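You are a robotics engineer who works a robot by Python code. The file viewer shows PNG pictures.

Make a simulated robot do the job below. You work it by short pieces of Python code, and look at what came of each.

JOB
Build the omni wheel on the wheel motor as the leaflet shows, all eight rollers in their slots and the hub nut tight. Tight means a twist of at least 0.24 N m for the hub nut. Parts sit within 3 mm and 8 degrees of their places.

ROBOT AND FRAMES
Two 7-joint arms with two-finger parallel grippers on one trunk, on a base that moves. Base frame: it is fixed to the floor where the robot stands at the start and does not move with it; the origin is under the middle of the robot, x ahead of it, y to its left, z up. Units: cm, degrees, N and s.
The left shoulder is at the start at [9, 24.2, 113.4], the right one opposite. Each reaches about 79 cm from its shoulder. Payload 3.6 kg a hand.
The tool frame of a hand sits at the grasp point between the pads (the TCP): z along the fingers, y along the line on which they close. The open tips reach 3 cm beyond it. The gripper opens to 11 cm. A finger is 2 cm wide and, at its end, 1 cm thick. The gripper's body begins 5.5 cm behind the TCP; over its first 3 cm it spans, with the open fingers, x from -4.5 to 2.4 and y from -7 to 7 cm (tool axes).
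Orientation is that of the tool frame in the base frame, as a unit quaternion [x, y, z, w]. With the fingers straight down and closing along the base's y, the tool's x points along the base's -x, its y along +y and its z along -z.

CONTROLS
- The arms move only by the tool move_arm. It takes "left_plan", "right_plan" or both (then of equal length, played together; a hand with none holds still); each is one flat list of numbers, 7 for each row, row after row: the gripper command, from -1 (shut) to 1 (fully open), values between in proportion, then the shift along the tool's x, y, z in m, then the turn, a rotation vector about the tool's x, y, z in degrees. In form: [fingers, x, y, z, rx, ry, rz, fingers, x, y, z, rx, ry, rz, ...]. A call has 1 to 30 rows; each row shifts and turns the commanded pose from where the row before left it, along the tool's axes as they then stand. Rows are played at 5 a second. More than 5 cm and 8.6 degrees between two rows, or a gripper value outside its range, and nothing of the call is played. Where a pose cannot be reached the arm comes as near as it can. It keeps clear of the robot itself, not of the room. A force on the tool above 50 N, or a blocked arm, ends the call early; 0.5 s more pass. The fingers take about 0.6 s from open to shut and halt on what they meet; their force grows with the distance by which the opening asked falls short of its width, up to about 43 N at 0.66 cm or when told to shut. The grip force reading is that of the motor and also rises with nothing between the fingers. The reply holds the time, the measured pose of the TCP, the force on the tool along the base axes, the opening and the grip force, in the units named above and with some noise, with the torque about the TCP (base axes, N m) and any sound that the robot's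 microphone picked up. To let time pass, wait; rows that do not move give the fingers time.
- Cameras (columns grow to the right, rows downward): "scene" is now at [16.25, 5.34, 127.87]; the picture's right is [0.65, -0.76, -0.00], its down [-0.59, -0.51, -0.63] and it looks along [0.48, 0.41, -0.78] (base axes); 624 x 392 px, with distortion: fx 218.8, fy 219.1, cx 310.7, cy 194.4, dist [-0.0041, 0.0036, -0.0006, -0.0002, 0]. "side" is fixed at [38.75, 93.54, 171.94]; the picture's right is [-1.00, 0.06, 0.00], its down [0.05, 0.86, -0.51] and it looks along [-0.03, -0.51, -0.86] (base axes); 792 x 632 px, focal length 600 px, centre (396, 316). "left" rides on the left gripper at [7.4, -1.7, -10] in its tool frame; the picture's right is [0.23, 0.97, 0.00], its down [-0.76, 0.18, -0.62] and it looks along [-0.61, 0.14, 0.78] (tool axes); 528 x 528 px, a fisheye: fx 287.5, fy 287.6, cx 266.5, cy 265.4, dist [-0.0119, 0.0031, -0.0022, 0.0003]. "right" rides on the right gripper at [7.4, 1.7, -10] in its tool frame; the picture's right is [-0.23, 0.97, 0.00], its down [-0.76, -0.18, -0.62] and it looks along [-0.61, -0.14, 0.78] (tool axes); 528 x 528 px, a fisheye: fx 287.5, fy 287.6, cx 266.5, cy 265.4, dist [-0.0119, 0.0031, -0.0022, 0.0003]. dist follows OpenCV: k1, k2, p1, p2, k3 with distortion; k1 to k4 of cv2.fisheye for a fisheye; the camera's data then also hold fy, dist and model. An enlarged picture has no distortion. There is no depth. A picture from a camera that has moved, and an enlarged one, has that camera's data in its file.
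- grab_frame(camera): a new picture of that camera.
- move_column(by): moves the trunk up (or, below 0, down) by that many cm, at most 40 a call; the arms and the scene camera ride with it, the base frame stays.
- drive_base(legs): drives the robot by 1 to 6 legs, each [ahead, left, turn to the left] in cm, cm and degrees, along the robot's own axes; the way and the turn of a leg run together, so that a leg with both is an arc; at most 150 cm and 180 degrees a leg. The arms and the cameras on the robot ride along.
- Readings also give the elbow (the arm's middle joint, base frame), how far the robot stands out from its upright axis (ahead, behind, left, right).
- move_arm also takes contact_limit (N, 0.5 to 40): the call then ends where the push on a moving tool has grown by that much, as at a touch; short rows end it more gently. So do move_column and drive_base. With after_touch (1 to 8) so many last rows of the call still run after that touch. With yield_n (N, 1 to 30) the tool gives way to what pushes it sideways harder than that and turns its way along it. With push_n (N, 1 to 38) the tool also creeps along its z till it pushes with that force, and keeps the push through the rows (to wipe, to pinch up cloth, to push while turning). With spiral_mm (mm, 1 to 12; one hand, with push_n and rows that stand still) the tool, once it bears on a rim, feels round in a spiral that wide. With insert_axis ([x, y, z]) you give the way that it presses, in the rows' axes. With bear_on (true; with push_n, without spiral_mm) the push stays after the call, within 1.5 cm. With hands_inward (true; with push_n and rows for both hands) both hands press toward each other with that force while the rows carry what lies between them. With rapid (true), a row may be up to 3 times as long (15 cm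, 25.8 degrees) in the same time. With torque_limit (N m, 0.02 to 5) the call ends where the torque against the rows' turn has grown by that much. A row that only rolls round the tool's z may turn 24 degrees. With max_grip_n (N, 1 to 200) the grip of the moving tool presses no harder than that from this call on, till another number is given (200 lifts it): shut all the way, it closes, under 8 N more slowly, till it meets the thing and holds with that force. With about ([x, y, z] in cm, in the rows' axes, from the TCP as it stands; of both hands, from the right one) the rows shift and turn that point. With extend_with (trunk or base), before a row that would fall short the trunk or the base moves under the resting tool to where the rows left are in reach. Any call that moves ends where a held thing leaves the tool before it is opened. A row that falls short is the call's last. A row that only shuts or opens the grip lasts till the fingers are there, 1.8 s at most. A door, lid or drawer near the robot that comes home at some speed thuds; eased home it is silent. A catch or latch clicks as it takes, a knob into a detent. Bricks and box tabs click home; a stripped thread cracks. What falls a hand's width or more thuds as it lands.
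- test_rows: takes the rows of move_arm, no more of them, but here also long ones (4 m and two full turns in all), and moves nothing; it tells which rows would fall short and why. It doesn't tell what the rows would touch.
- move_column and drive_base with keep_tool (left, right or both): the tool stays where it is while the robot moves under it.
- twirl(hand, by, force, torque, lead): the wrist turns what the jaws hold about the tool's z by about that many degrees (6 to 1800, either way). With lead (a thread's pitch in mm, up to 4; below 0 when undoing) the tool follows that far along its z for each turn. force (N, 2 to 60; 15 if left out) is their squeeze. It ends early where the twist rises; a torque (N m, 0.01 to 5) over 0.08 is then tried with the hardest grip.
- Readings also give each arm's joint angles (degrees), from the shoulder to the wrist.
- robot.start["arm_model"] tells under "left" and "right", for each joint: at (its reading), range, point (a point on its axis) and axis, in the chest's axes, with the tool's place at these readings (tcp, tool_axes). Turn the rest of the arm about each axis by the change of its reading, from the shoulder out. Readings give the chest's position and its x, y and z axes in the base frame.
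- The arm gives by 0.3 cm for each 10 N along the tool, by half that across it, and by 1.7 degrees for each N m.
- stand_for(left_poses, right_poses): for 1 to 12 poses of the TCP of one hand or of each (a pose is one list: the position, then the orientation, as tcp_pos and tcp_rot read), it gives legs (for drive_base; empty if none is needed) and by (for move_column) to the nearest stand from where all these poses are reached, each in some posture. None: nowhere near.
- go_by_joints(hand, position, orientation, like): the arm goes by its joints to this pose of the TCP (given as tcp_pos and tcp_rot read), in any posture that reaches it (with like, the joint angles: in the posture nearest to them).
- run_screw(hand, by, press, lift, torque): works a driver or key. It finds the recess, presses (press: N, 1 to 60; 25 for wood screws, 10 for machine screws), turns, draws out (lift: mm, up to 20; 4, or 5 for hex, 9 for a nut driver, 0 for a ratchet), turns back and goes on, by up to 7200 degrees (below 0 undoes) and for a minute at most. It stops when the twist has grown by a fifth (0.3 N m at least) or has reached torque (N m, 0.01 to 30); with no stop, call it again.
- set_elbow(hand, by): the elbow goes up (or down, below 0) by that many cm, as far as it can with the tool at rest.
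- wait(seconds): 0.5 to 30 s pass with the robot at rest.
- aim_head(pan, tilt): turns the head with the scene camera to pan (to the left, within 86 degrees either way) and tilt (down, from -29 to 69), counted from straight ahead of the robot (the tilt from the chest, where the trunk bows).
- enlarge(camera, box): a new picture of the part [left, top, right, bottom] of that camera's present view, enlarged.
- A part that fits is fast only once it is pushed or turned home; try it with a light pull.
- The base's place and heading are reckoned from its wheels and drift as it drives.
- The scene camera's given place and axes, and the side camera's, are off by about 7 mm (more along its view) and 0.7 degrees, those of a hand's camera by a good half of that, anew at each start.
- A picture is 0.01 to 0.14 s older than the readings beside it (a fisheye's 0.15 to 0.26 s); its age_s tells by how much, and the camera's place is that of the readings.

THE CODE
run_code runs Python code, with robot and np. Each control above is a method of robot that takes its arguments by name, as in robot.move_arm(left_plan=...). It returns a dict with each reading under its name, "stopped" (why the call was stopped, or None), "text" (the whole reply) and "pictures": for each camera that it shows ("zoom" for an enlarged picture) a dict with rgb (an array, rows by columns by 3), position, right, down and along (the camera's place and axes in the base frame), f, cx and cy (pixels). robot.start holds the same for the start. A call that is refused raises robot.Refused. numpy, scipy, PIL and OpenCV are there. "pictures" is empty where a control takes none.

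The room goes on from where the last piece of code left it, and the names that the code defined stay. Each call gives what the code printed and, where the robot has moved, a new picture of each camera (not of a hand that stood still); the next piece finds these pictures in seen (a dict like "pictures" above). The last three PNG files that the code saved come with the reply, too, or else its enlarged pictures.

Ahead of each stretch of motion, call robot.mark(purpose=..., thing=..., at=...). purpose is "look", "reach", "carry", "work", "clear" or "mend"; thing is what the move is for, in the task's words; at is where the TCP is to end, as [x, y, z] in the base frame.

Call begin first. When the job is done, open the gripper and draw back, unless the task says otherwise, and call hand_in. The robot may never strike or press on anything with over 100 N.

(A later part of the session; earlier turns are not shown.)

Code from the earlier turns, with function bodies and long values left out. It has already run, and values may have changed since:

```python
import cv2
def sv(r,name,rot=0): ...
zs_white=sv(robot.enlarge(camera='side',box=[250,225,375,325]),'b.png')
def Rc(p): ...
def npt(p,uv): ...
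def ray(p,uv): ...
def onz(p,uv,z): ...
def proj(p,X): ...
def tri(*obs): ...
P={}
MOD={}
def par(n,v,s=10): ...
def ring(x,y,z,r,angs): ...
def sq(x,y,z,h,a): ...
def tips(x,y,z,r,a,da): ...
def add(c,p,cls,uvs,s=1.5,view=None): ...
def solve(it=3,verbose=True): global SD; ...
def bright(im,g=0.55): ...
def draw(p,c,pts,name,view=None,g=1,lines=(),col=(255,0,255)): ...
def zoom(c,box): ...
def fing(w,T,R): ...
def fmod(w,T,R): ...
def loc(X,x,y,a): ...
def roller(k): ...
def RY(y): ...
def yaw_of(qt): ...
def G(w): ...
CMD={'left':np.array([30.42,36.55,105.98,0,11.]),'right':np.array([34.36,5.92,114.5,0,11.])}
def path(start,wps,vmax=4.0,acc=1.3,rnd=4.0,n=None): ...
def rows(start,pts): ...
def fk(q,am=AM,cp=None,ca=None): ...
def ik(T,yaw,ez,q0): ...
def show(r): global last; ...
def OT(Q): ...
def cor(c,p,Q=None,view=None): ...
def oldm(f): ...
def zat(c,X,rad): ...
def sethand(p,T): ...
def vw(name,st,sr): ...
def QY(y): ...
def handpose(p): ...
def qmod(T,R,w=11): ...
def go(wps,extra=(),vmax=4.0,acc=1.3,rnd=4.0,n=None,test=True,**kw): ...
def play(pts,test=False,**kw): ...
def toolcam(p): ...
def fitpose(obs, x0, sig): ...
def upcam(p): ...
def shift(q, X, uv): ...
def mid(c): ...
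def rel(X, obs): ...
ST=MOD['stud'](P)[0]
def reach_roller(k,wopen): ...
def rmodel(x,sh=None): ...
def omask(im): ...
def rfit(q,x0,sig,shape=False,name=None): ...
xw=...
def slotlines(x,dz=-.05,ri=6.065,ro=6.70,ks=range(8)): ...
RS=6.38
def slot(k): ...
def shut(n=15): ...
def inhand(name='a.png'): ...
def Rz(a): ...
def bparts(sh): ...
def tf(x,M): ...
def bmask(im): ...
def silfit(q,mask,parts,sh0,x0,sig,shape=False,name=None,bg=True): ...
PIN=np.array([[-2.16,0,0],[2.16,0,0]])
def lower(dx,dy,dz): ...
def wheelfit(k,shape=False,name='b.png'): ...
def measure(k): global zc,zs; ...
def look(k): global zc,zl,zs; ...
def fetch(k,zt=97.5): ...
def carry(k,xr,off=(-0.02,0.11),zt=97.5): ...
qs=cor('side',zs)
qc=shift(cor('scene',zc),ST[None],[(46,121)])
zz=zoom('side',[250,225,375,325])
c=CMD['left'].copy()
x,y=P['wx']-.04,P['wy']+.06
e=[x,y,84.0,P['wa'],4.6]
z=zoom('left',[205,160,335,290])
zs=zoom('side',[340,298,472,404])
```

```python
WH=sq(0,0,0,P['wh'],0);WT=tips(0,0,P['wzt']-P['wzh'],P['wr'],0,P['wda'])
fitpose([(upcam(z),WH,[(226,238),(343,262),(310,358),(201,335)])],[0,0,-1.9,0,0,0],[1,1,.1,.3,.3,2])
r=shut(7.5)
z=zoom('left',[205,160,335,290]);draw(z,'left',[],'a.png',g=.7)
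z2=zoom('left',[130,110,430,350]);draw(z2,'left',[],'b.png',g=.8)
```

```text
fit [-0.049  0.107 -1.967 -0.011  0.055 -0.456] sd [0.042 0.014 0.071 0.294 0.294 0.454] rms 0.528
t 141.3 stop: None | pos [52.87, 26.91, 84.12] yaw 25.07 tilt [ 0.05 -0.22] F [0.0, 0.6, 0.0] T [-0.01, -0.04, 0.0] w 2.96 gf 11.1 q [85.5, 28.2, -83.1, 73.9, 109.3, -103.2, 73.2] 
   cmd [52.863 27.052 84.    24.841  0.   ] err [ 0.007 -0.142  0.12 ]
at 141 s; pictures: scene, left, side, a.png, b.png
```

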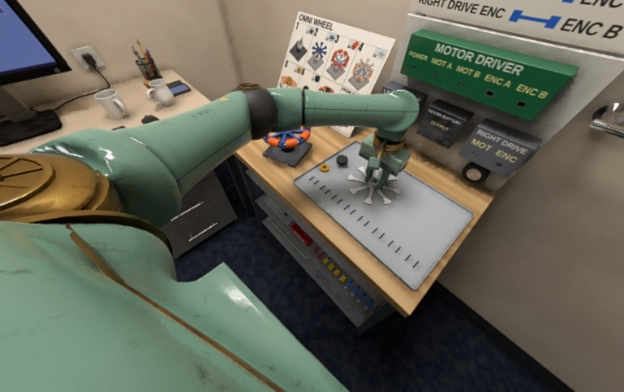

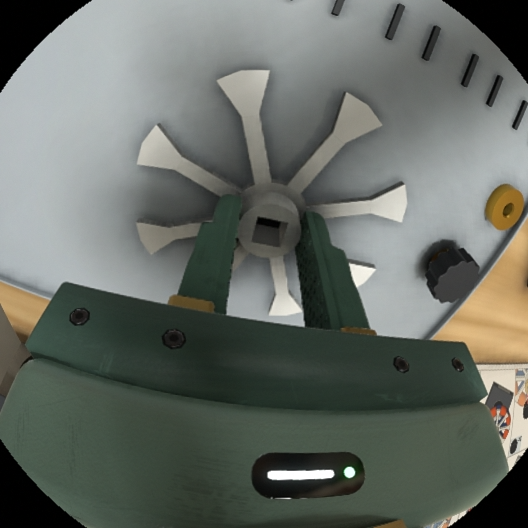

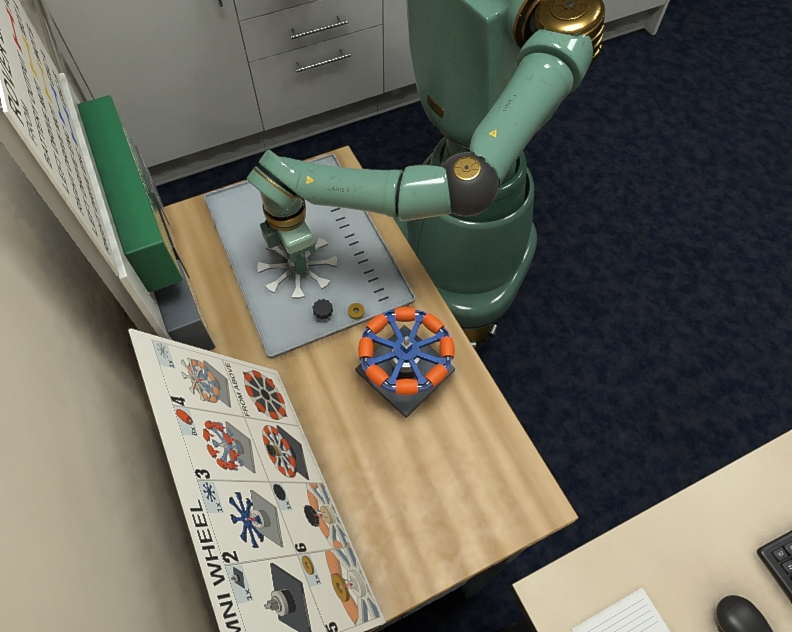

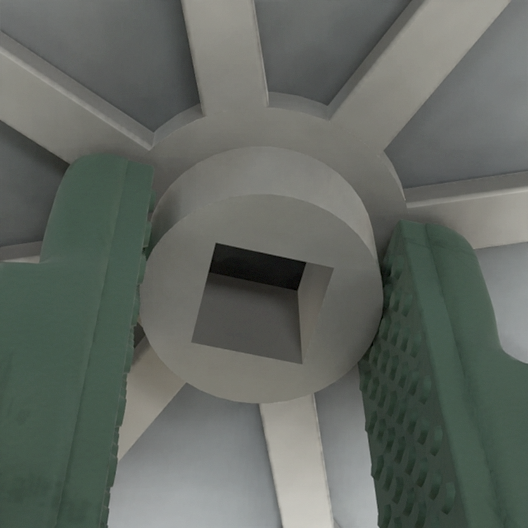

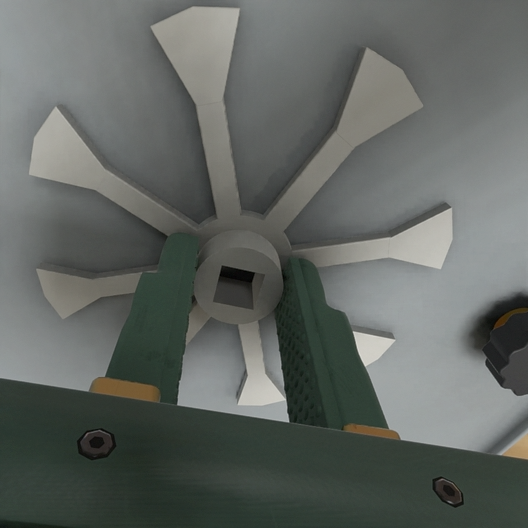

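```python
xh=fitpose([(upcam(z),WH,[(216,243),(334,268),(302,365),(191,341)]),(upcam(z2),WT,[(150,27),(239,8),(367,48),(424,105),(452,208),(441,269),(58,106),(29,174),(37,268),(63,319),(396,339),(238,405)])],[0,0,-1.9,0,0,0],[1,1,.2,1,1,2])
c=CMD['left'].copy();ps=42.15-xh[5];s=np.array([P['sx'],P['sy']])+[-0.02,0.13]-(Rz(ps)@[xh[0],xh[1],0])[:2]
e=np.array([s[0],s[1],90.17+0.35+1.73-xh[2],ps,0]);print(e)
robot.mark(purpose='carry',thing='white cover plate',at=[round(s[0],1),round(s[1],1),round(88.55+1.73-xh[2],1)])
r=go([[c[0],c[1],99.5,c[3],0],[s[0],s[1],99.5,ps,0],e+[0,0,1.2,0,0]],extra=[e+[0,0,.65,0,0],e+[0,0,.2,0,0],e,e],vmax=3.2,acc=.9,rnd=[(8,5),(4,2.2)])
def look3():
    global zl,zs,zc
    zl=zoom('left',[225,180,315,270]);draw(zl,'left',[],'a.png',g=.7)
    zs=zoom('side',[345,285,470,385]);draw(zs,'side',[],'b.png',g=.8)
    zc=zat('scene',[P['sx'],P['sy'],90.5],10);draw(zc,'scene',[],'c.png',g=.8)
look3()
```

```text
fit [ 0.027  0.009 -1.907  0.446 -0.091 -0.17 ] sd [0.011 0.007 0.02  0.214 0.296 0.103] rms 0.648
[34.399 49.694 94.157 42.32   0.   ]
t 145.8 stop: None | pos [34.4, 49.63, 94.14] yaw 42.45 tilt [-0.08  0.21] F [-0.2, 1.3, -0.8] T [0.03, 0.0, -0.01] w 2.95 gf 10.0 q [94.6, 63.7, -80.8, 78.1, 123.5, -113.4, 64.4] 
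   cmd [34.399 49.694 94.157 42.32   0.   ] err [ 0.001 -0.064 -0.017]
at 146 s; pictures: scene, left, side, a.png, b.png, c.png
```

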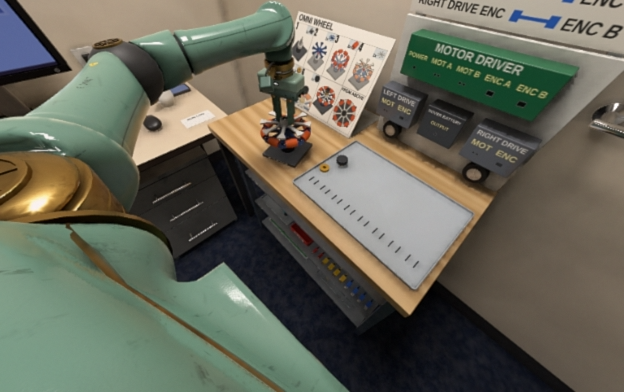

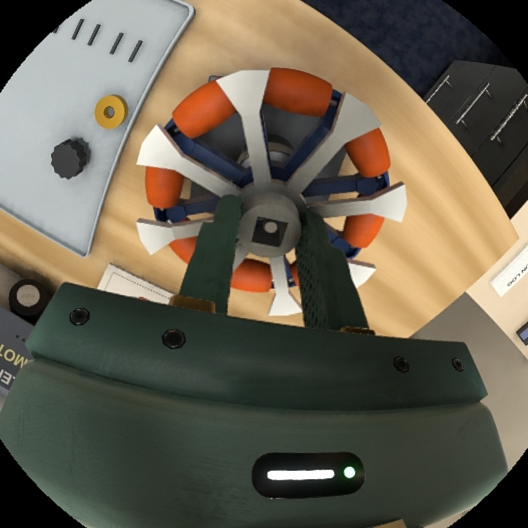

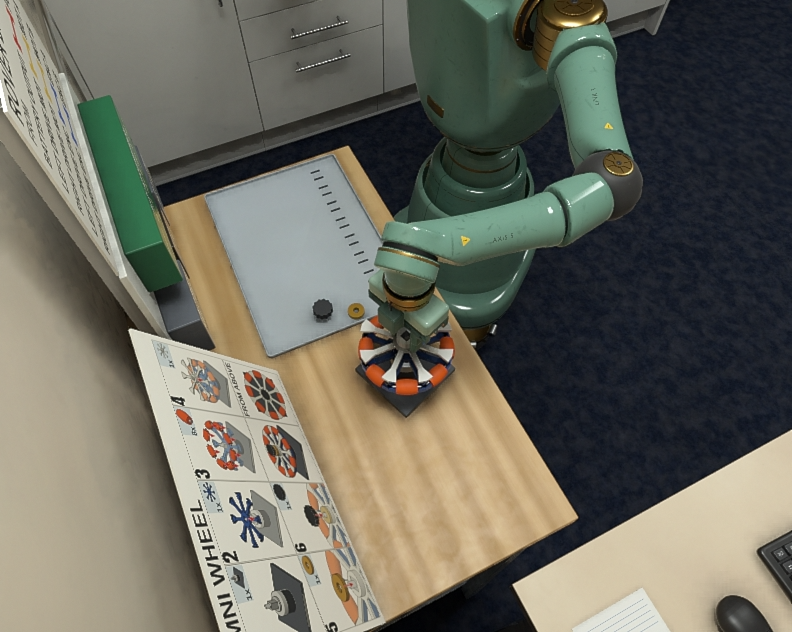

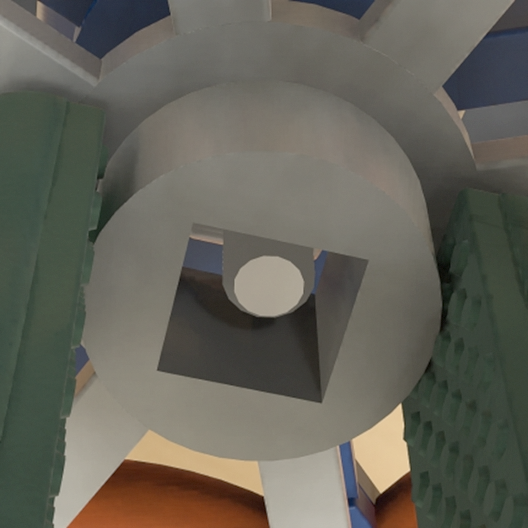

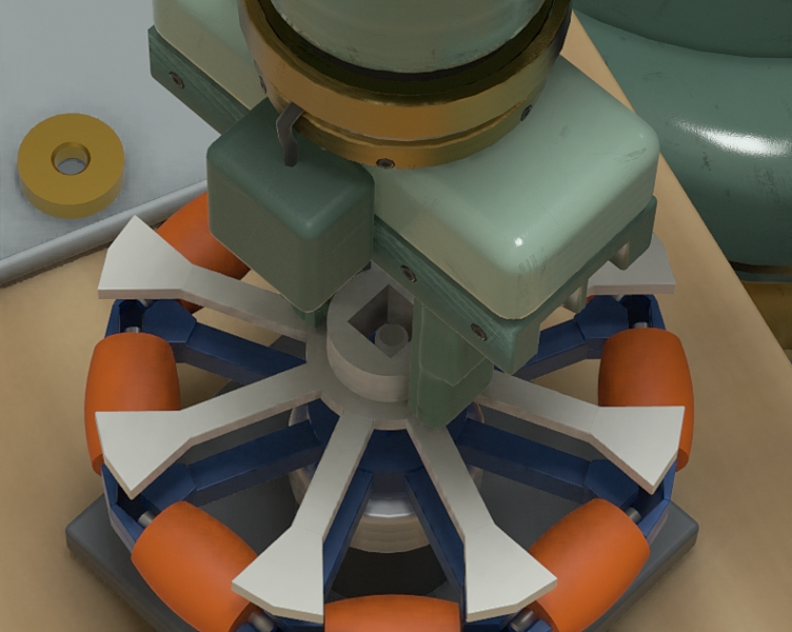

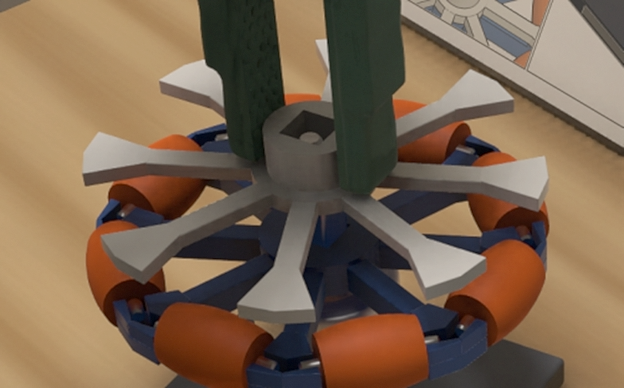

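```python
o=rel(ST,[(cor('left',zl),(269,286),mid([(192,222),(369,260),(322,403),(157,370)])),(cor('side',zs),(391,335),np.array([(387+391)/2,(285+358)/2]))]);print(o)
x=fitpose([(cor('side',zs),WH,[(387,285),(391,358),(347,323)]),(cor('side',zs),WT,[(135,215),(98,290),(95,412),(134,491),(232,582),(323,613),(467,612),(558,579),(654,486),(686,406),(674,285)])],[*(ST+o[0]),0,0,42],[1,1,.02,1,1,2])
```

```text
(array([ 0.047, -0.074,  0.538]), array([-0.117,  0.032,  0.335,  0.116]))
  fit [34.488 49.481 92.431  0.798  0.05  42.27 ] sd [0.01  0.014 0.02  0.318 0.297 0.134] rms 1.248
at 146 s; pictures: none, as the robot has not moved
```

```python
c=CMD['left']+[-0.05,0.06,0,-0.15,0]
r=play([c+[0,0,-d_,0,0] for d_ in (0.2,0.45,0.7,1.1,1.5,1.8,2.05,2.2,2.3)],contact_limit=4)
look3()
```

```text
t 147.6 stop: stopped in row 6 (left hand): the force on the tool changed by as much as was asked; the commanded pose now lies on the row's line, as far along as the tool got | pos [34.25, 49.69, 92.78] yaw 42.45 tilt [0.02 0.26] F [-0.2, 1.9, -0.7] T [0.07, 0.02, -0.02] w 2.95 gf 10.3 q [92.7, 63.7, -80.6, 78.0, 121.7, -110.9, 63.0]
at 148 s; pictures: scene, left, side, a.png, b.png, c.png
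```

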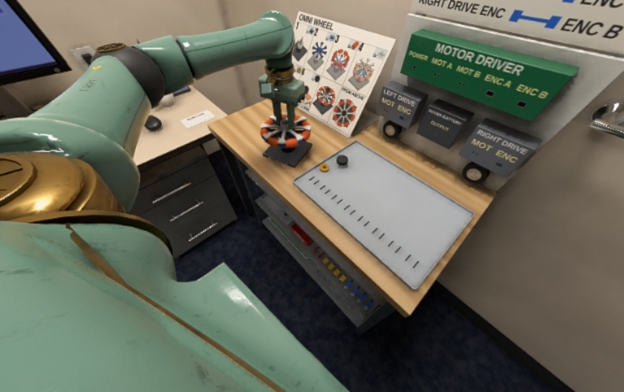

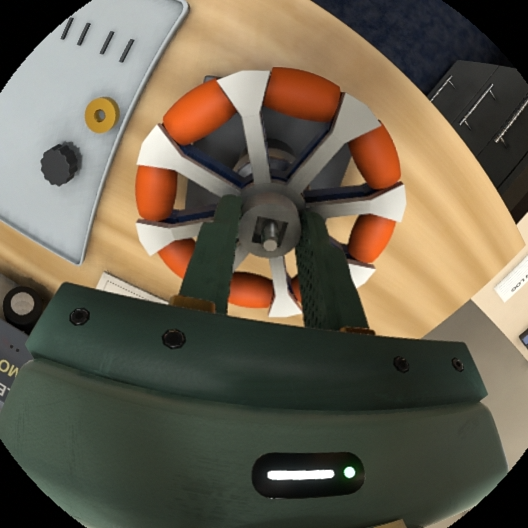

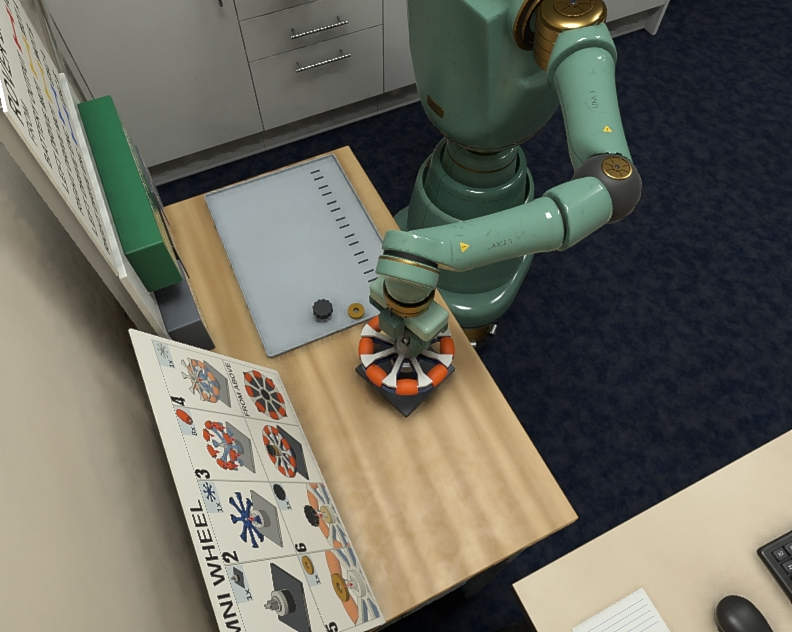

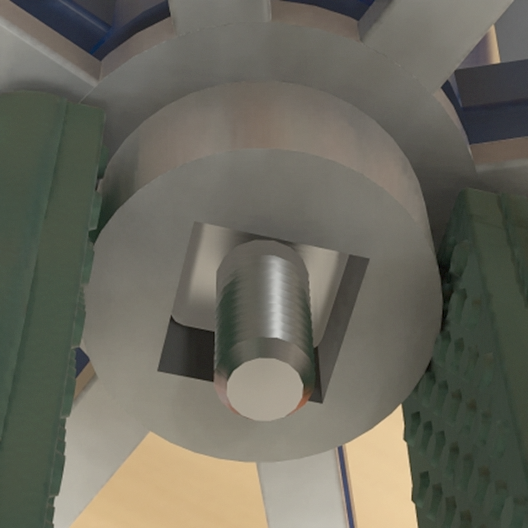

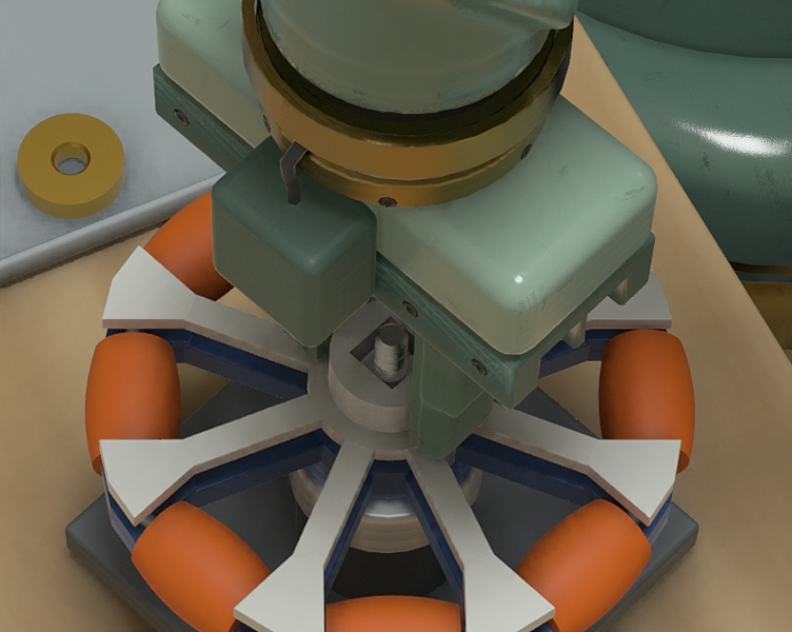

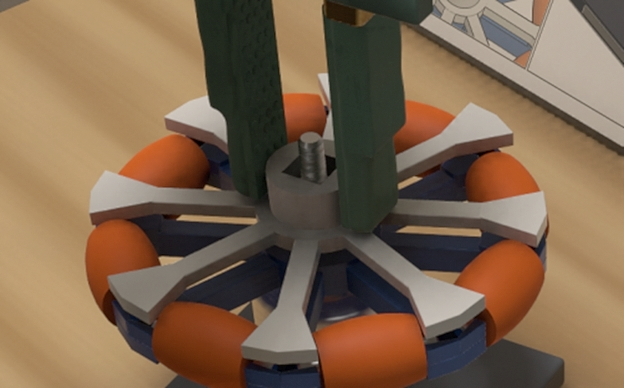

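```python
qc=shift(cor('scene',zc),ST[None],[(311,138)])
x=fitpose([(cor('side',zs),WH,[(389,315),(392,389),(349,353)]),(cor('side',zs),WT,[(139,246),(102,320),(100,440),(137,518),(234,609),(556,608),(650,517),(681,439),(670,319)]),
 (qc,WT,[(107,171),(89,214),(107,277),(155,312),(242,346),(316,347),(424,327),(484,296),(545,232),(545,194),(513,134),(472,102),(164,118)])],[34.42,49.55,91.05,0,0,42],[1,1,.3,1,1,2])
print(xw)
for k in range(8):
    s,ps=slot(k);print(k,'white gap centre along roller axis',(Rz(-ps)@(tf(x,ring(0,0,-1.73,RS,[45*k]))[0]-np.r_[s,88.2])))
z=zoom('left',[140,55,300,175]);draw(z,'left',[],'a.png',g=.8)
z=zoom('left',[270,55,420,235]);draw(z,'left',[],'b.png',g=.8)
z=zoom('scene',[252,108,320,156]);draw(z,'scene',[],'c.png',g=.7)
```

```text
shift [-0.374  0.481]
  fit [34.424 49.55  90.956  0.677 -0.655 42.155] sd [0.008 0.009 0.012 0.161 0.122 0.074] rms 1.8239999999999998
[34.452 49.571 88.546  0.191  0.144 41.937]
0 white gap centre along roller axis [-0.014 -0.012  1.131]
1 white gap centre along roller axis [-0.024 -0.011  1.105]
2 white gap centre along roller axis [-0.029 -0.003  1.033]
3 white gap centre along roller axis [-0.027  0.006  0.957]
4 white gap centre along roller axis [ 0.02  -0.011  0.921]
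5 white gap centre along roller axis [ 0.012 -0.01   0.947]
6 white gap centre along roller axis [ 0.006 -0.003  1.019]
7 white gap centre along roller axis [0.007 0.007 1.095]
at 148 s; pictures: a.png, b.png, c.png
```

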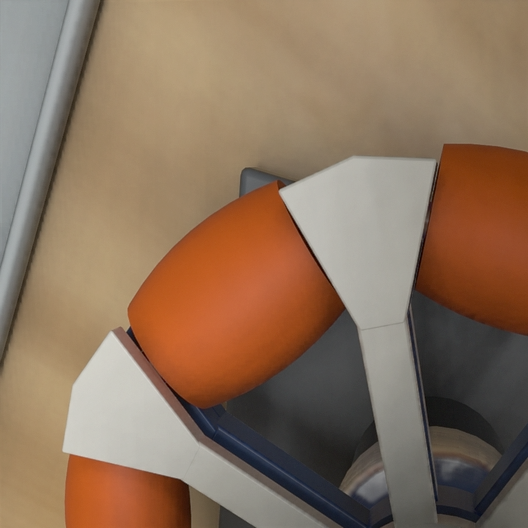

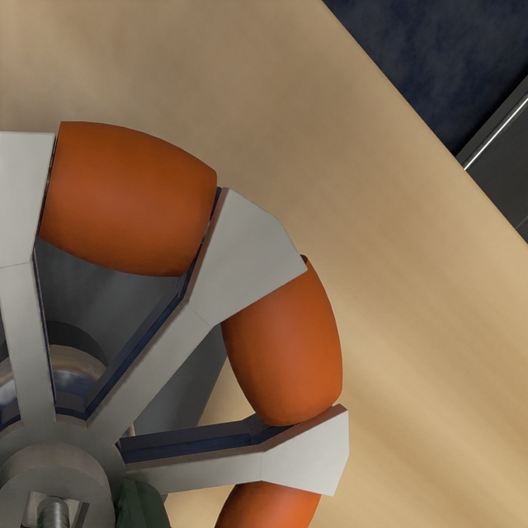

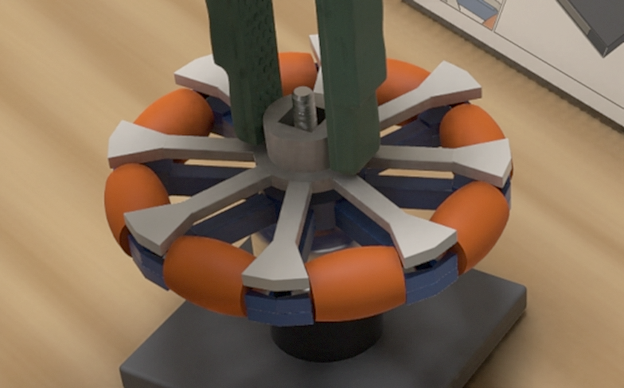

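```python
CMD['left']=np.r_[c[:2],92.75,c[3:]]
c=CMD['left']+[0.01,0.03,0,0,0]
r=play([c+[0,0,-d_,0,0] for d_ in (0.1,0.25,0.4,0.55,0.7,0.8)],contact_limit=6)
look3()
```

```text
t 149.1 stop: None | pos [34.27, 49.73, 92.09] yaw 42.56 tilt [-0.08  0.21] F [0.3, 0.8, 3.2] T [-0.05, 0.05, 0.03] w 2.95 gf 10.0 q [91.8, 63.5, -80.4, 77.4, 121.0, -109.8, 62.1] 
   cmd [34.359 49.784 91.95  42.17   0.   ] err [-0.089 -0.054  0.14 ]
at 149 s; pictures: scene, left, side, a.png, b.png, c.png
```

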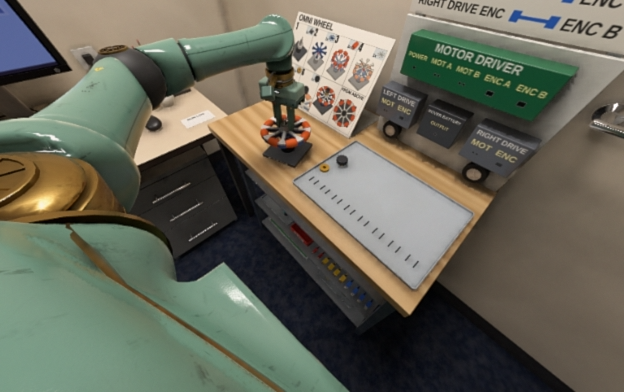

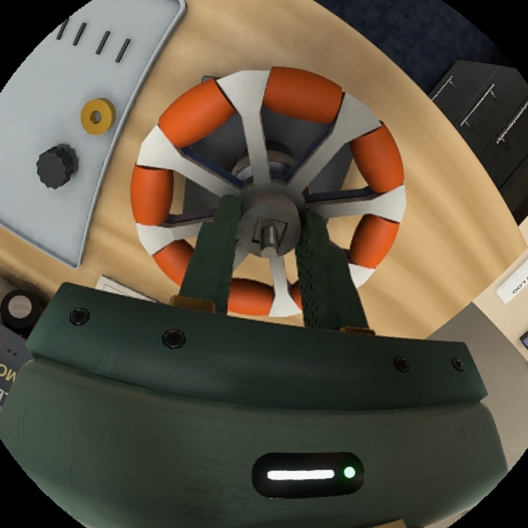

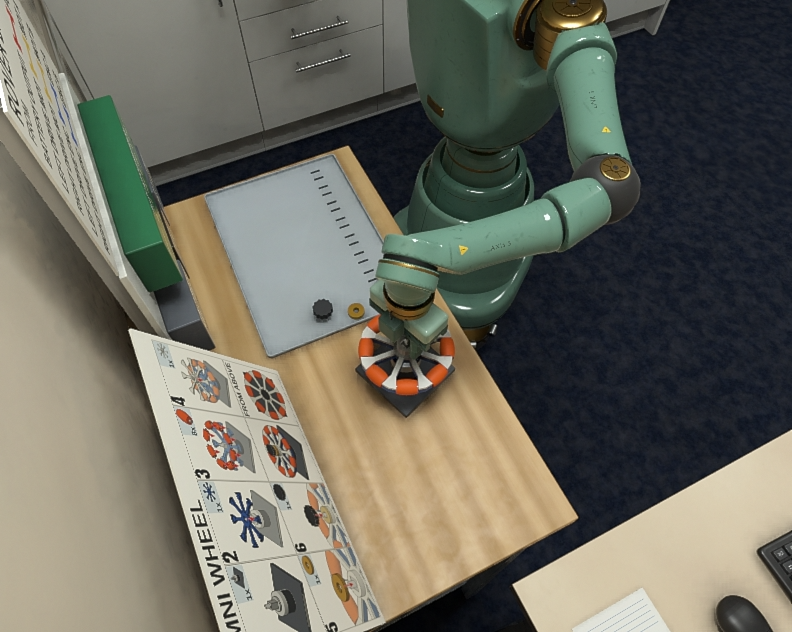

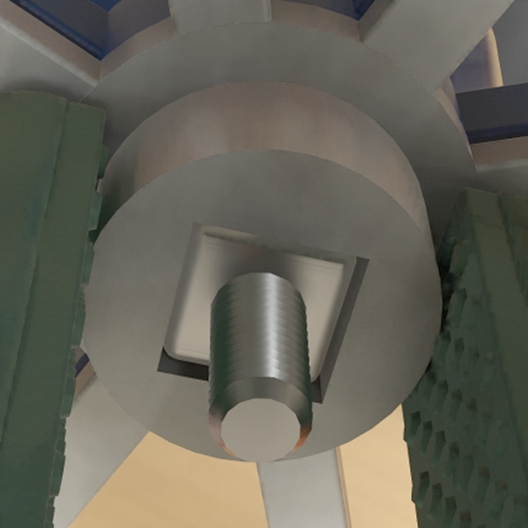

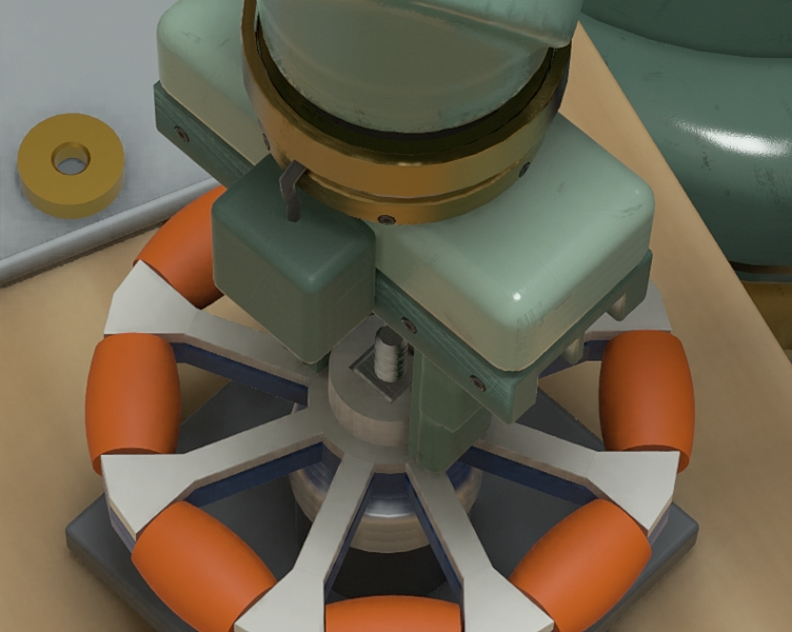

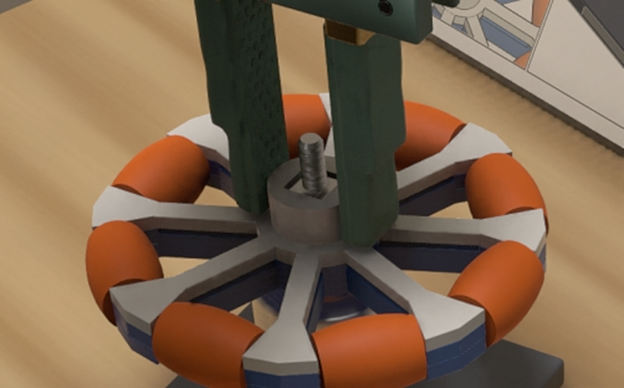

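```python
z=zoom('side',[295,280,385,345]);draw(z,'side',np.r_[MOD['washer'](P),MOD['nut'](P)],'a.png',lines=[ring(P['ax'],P['ay'],P['az'],1.5,np.arange(0,361,10)),ring(P['ax'],P['ay'],P['tz'],1.5,np.arange(0,361,10)),ring(P['nx'],P['ny'],P['nz'],1.75,np.arange(0,361,10))]+
  [np.array([[a,s*b,0] for a,b in[(-1,2.05),(1,2.05),(1,3.05),(-1,3.05),(-1,2.05)]])@Rz(100).T+[P['ax'],P['ay'],P['tz']] for s in(-1,1)])
z=zat('scene',[45,37.7,81.5],7);draw(z,'scene',[],'b.png',g=.6)
z=zoom('left',[25,90,130,200]);draw(z,'left',[],'c.png',g=.6)
```

```text
at 149 s; pictures: a.png, b.png, c.png
```

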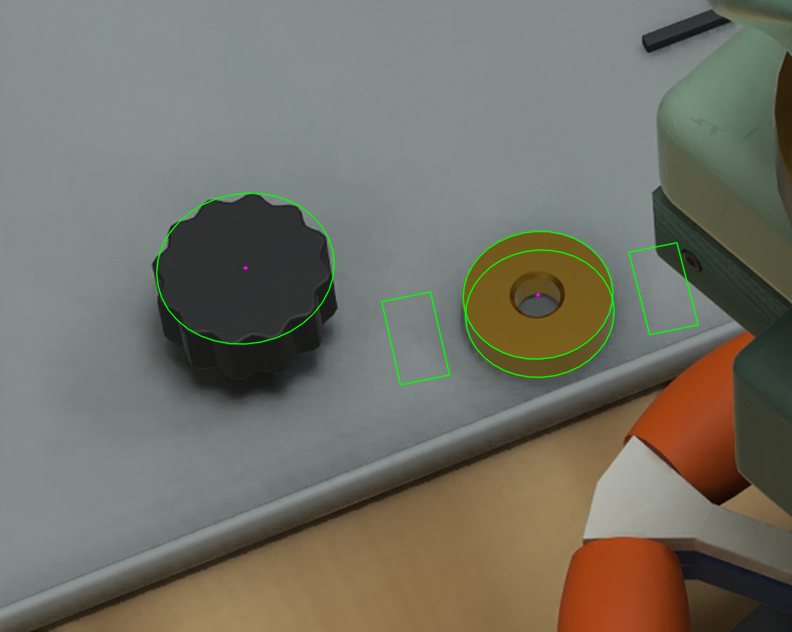

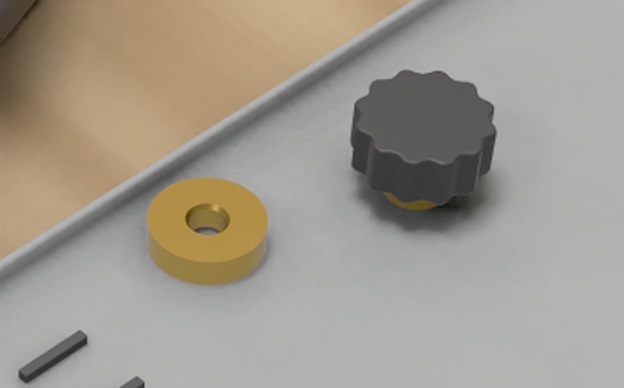

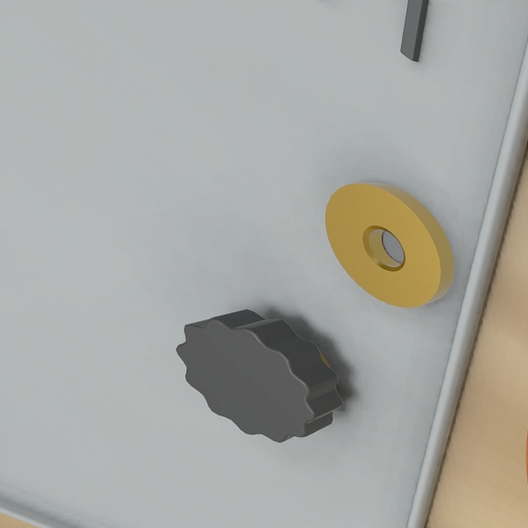

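```python
c=CMD['left'].copy();c[4]=4.1
robot.mark(purpose='clear',thing='white cover plate',at=[round(c[0],1),round(c[1],1),round(c[2],1)]);play([c])
x,y=P['ax']-.04,P['ay']+.1
robot.mark(purpose='reach',thing='washer',at=[round(x,1),round(y,1),83.6])
e=[x,y,83.54,100,4.1]
r=go([[c[0],c[1],98.5,c[3]+6,4.1],[x,y,97,94,4.1],[x,y,91,100,4.1],[x,y,83.75,100,4.1]],extra=[e],vmax=3.2,acc=.9,rnd=[(2.8,4),(4,3),1])
z=zoom('left',[205,150,335,280]);draw(z,'left',[],'a.png',g=.8)
zs=zoom('side',[340,298,472,404]);draw(zs,'side',[],'b.png',g=.8)
def ymask(im):
    f=cv2.GaussianBlur(im,(3,3),0).astype(float)+2;return ((f[...,0]/f[...,2]>2.2)&(f[...,1]/f[...,2]>1.7)&(f[...,0]/f[...,1]<1.7)).astype(np.uint8)
wparts=lambda sh:[np.r_[ring(0,0,0,sh[0],np.arange(0,360,6)),ring(0,0,-sh[1],sh[0],np.arange(0,360,6))]]
xa=silfit(upcam(z),ymask(z['rgb']),wparts,[1.49,0.72],[0,0,-2.45,0,0,0],[1,1,.1,.5,.5,.01],False,'a.png')
```

```text
t 149.7 stop: None | pos [34.39, 49.6, 91.98] yaw 42.56 tilt [-0.04  0.11] F [1.0, 0.7, 0.4] T [0.0, 0.05, -0.03] w 4.1 gf 0.1 q [91.7, 63.5, -80.5, 77.6, 120.9, -109.7, 62.2] 
   cmd [34.359 49.784 91.95  42.17   4.1  ] err [ 0.031 -0.184  0.03 ]
t 153.2 stop: None | pos [42.45, 37.66, 83.61] yaw 99.82 tilt [-0.32 -0.03] F [0.5, 0.5, 0.1] T [0.05, 0.01, 0.02] w 4.1 gf 0.0 q [89.7, 50.6, -92.5, 85.3, 111.5, -93.5, 134.1] 
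   cmd [ 42.287  37.789  83.54  100.      4.1  ] err [ 0.163 -0.129  0.07 ]
  plate [ 0.097 -0.021 -2.58  -0.326 -0.263 -0.   ] inliers 0.57
at 153 s; pictures: scene, left, side, b.png, a.png
```

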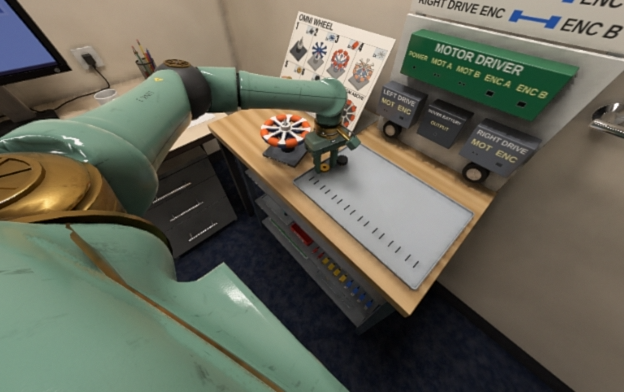

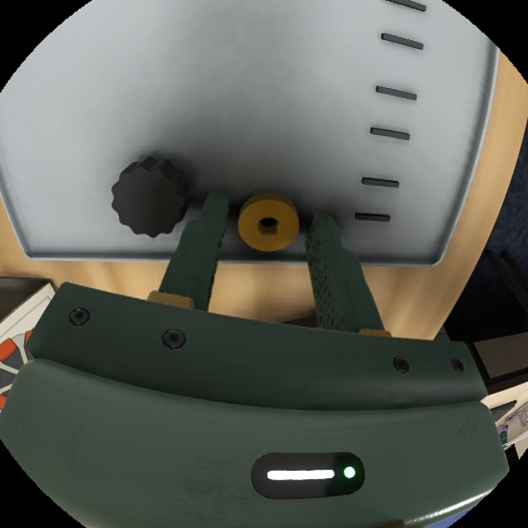

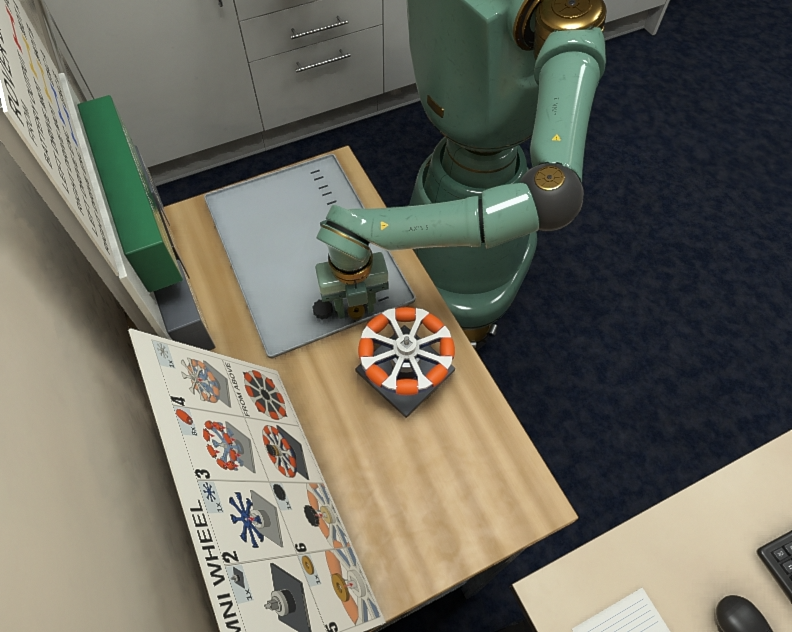

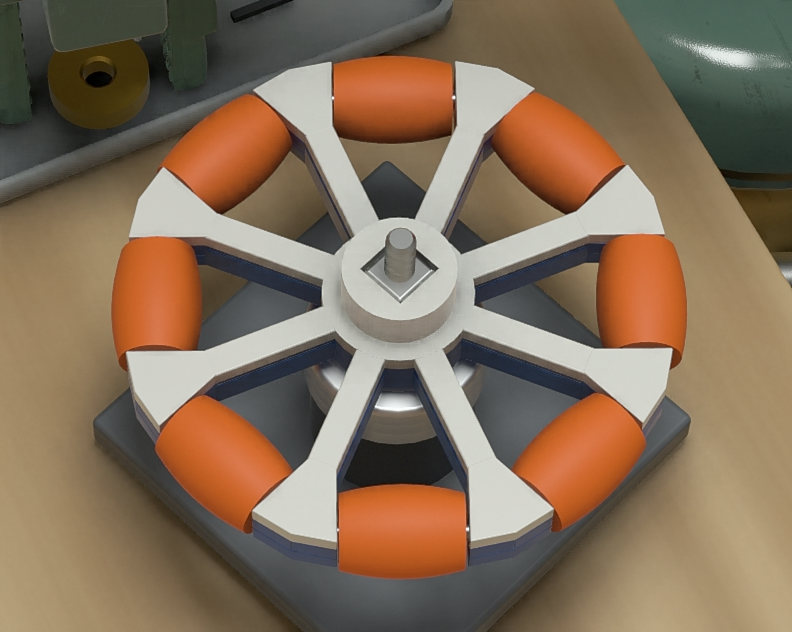

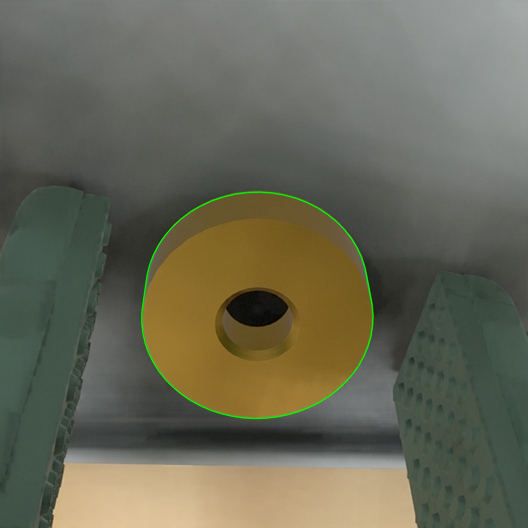

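```python
c=CMD['left']+[0,0,-0.1,0,0];c2=c.copy();c2[4]=0
r=play([c,c2],max_grip_n=7);assert 2.7<r['left_gripper_width']<3.1
z=zoom('left',[205,150,335,280]);xa=silfit(upcam(z),ymask(z['rgb']),wparts,[1.49,0.72],[0,0,-2.4,0,0,0],[1,1,.1,.5,.5,.01],False,'a.png')
assert np.abs(xa[:2]).max()<.3
ps=87;s=np.array([P['sx'],P['sy']])+[-0.08,0.17]-(Rz(ps)@[xa[0],xa[1],0])[:2]
e=np.array([s[0],s[1],91.9+0.35+0.72-xa[2],ps,0]);print(e)
robot.mark(purpose='carry',thing='washer',at=[round(s[0],1),round(s[1],1),round(91-xa[2],1)])
r=go([[c[0],c[1],98.5,c[3],0],[s[0],s[1],98.5,ps,0],e+[0,0,.2,0,0]],extra=[e,e],vmax=3.2,acc=.9,rnd=[(4.5,4),(4,2)])
def look4():
    global zl,zs,zc
    zl=zoom('left',[130,60,410,320]);draw(zl,'left',[],'a.png',g=.8)
    zs=zoom('side',[365,305,445,370]);draw(zs,'side',ST[None],'b.png',g=.7)
    zc=zat('scene',[P['sx'],P['sy'],91.5],6);draw(zc,'scene',ST[None],'c.png',g=.7)
look4()
```

```text
t 155.0 stop: None | pos [42.4, 37.69, 83.58] yaw 99.66 tilt [ 0.1  -0.24] F [-0.7, 1.2, 1.5] T [0.08, 0.02, -0.02] w 2.93 gf 8.4 q [89.5, 50.9, -92.3, 85.5, 111.3, -93.1, 133.8] 
   cmd [ 42.287  37.789  83.44  100.      0.   ] err [ 0.113 -0.099  0.14 ]
  plate [ 0.108 -0.016 -2.391 -0.313 -0.431 -0.   ] inliers 0.49
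[34.331 49.652 95.361 87.     0.   ]
t 158.4 stop: None | pos [34.32, 49.55, 95.57] yaw 87.08 tilt [-0.09 -0.24] F [-0.3, 0.0, -0.6] T [0.03, -0.03, 0.02] w 2.93 gf 9.0 q [99.9, 63.8, -86.2, 77.6, 126.2, -113.1, 108.6] 
   cmd [34.331 49.652 95.361 87.     0.   ] err [-0.011 -0.102  0.209]
at 158 s; pictures: scene, left, side, a.png, b.png, c.png
```

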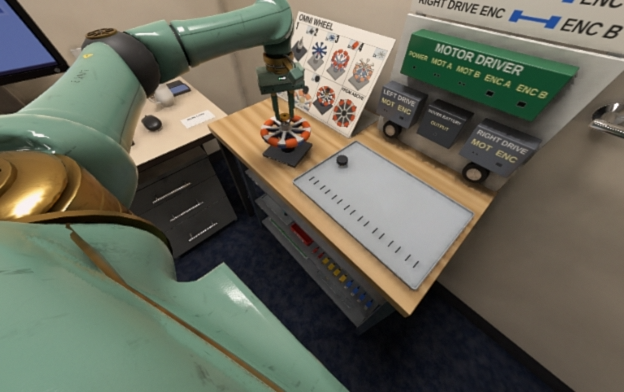

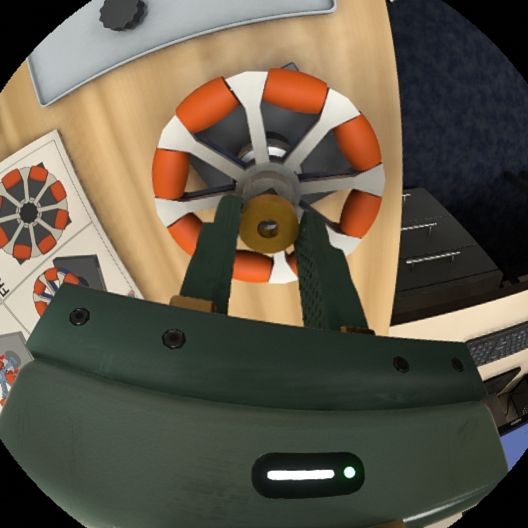

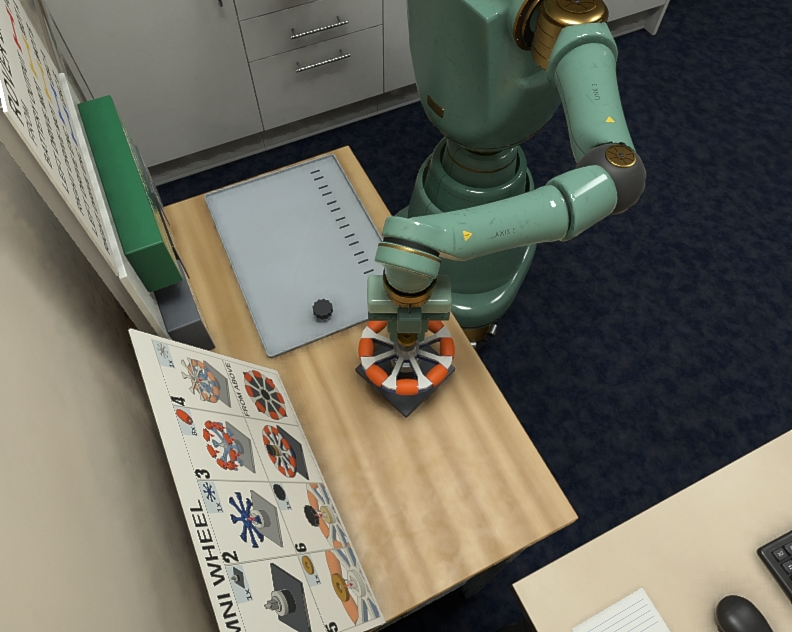

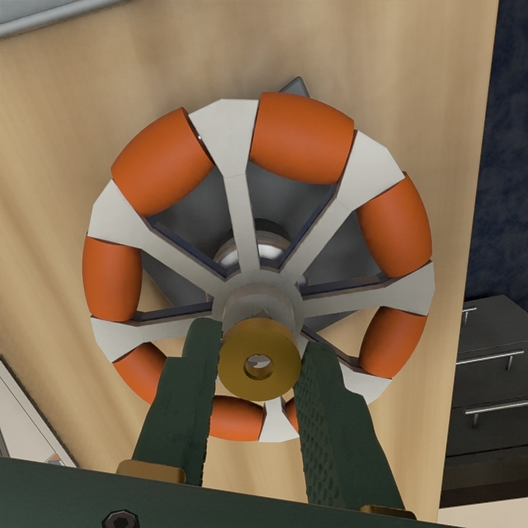

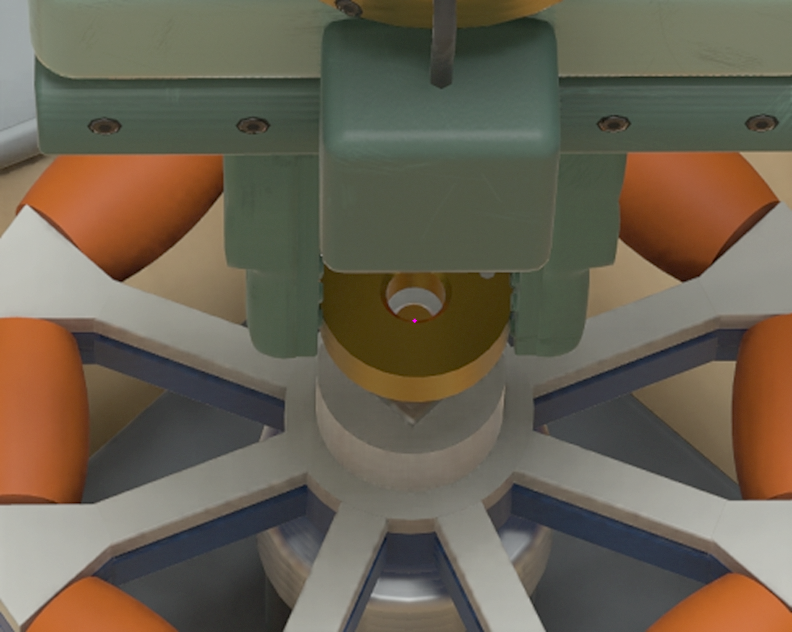

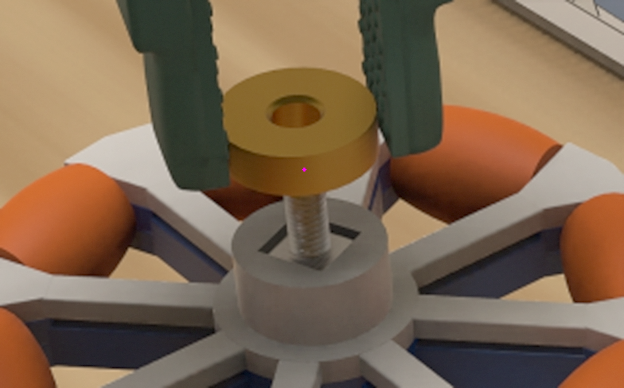

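```python
qc=shift(cor('scene',zc),np.array([[P['sx'],P['sy'],90.28]]),[(309.5,241)]);print(proj(qc,[[P['sx'],P['sy'],91.2]]))
X,e_=tri((cor('side',zs),(416.5,291)),(qc,(296,112)));print(X-ST,e_)
x=fitpose([(upcam(zl),WT,[(187,113),(259,100),(358,131),(404,170),(433,261),(425,316),(391,379),(112,178),(86,233),(90,317),(112,362),(258,441)])],[0,0,-5.2,0,0,0],[1,1,.3,.5,.5,2])
z=zoom('left',[205,150,335,280]);xa=silfit(upcam(z),ymask(z['rgb']),wparts,[1.49,0.72],xa,[1,1,.1,.5,.5,.01],False,'a.png');print(Rz(87)@(xa[:3]-x[:3]))
```

```text
shift [-2.369 -3.172]
[[304.998 198.708]]
[0.007 0.072 1.078] [0.013 0.013]
  fit [ 0.056 -0.025 -5.174 -0.121 -0.036 -0.067] sd [0.018 0.021 0.039 0.338 0.36  0.136] rms 1.6320000000000001
  plate [ 0.096 -0.008 -2.389 -0.471 -0.852 -0.   ] inliers 0.52
[-0.014  0.041  2.785]
at 158 s; pictures: a.png
```

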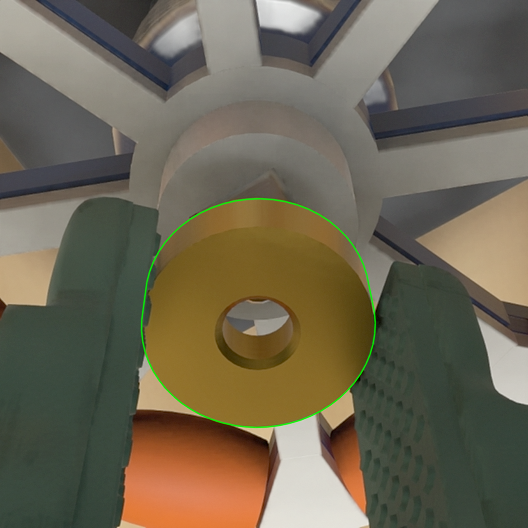

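```python
c=CMD['left']+[0,-0.05,0,0,0]
r=play([c+[0,0,-d_,0,0] for d_ in (0.2,0.45,0.75,1.15,1.55,1.85,2.03,2.12)],contact_limit=5)
look4()
```

```text
t 160.2 stop: None | pos [34.28, 49.5, 93.51] yaw 87.08 tilt [-0.17 -0.32] F [-0.5, -0.1, 3.6] T [0.03, 0.02, 0.02] w 2.93 gf 9.4 q [97.3, 63.8, -86.1, 77.7, 123.8, -109.8, 107.0] 
   cmd [34.331 49.602 93.241 87.     0.   ] err [-0.051 -0.102  0.269]
at 160 s; pictures: scene, left, side, a.png, b.png, c.png
```

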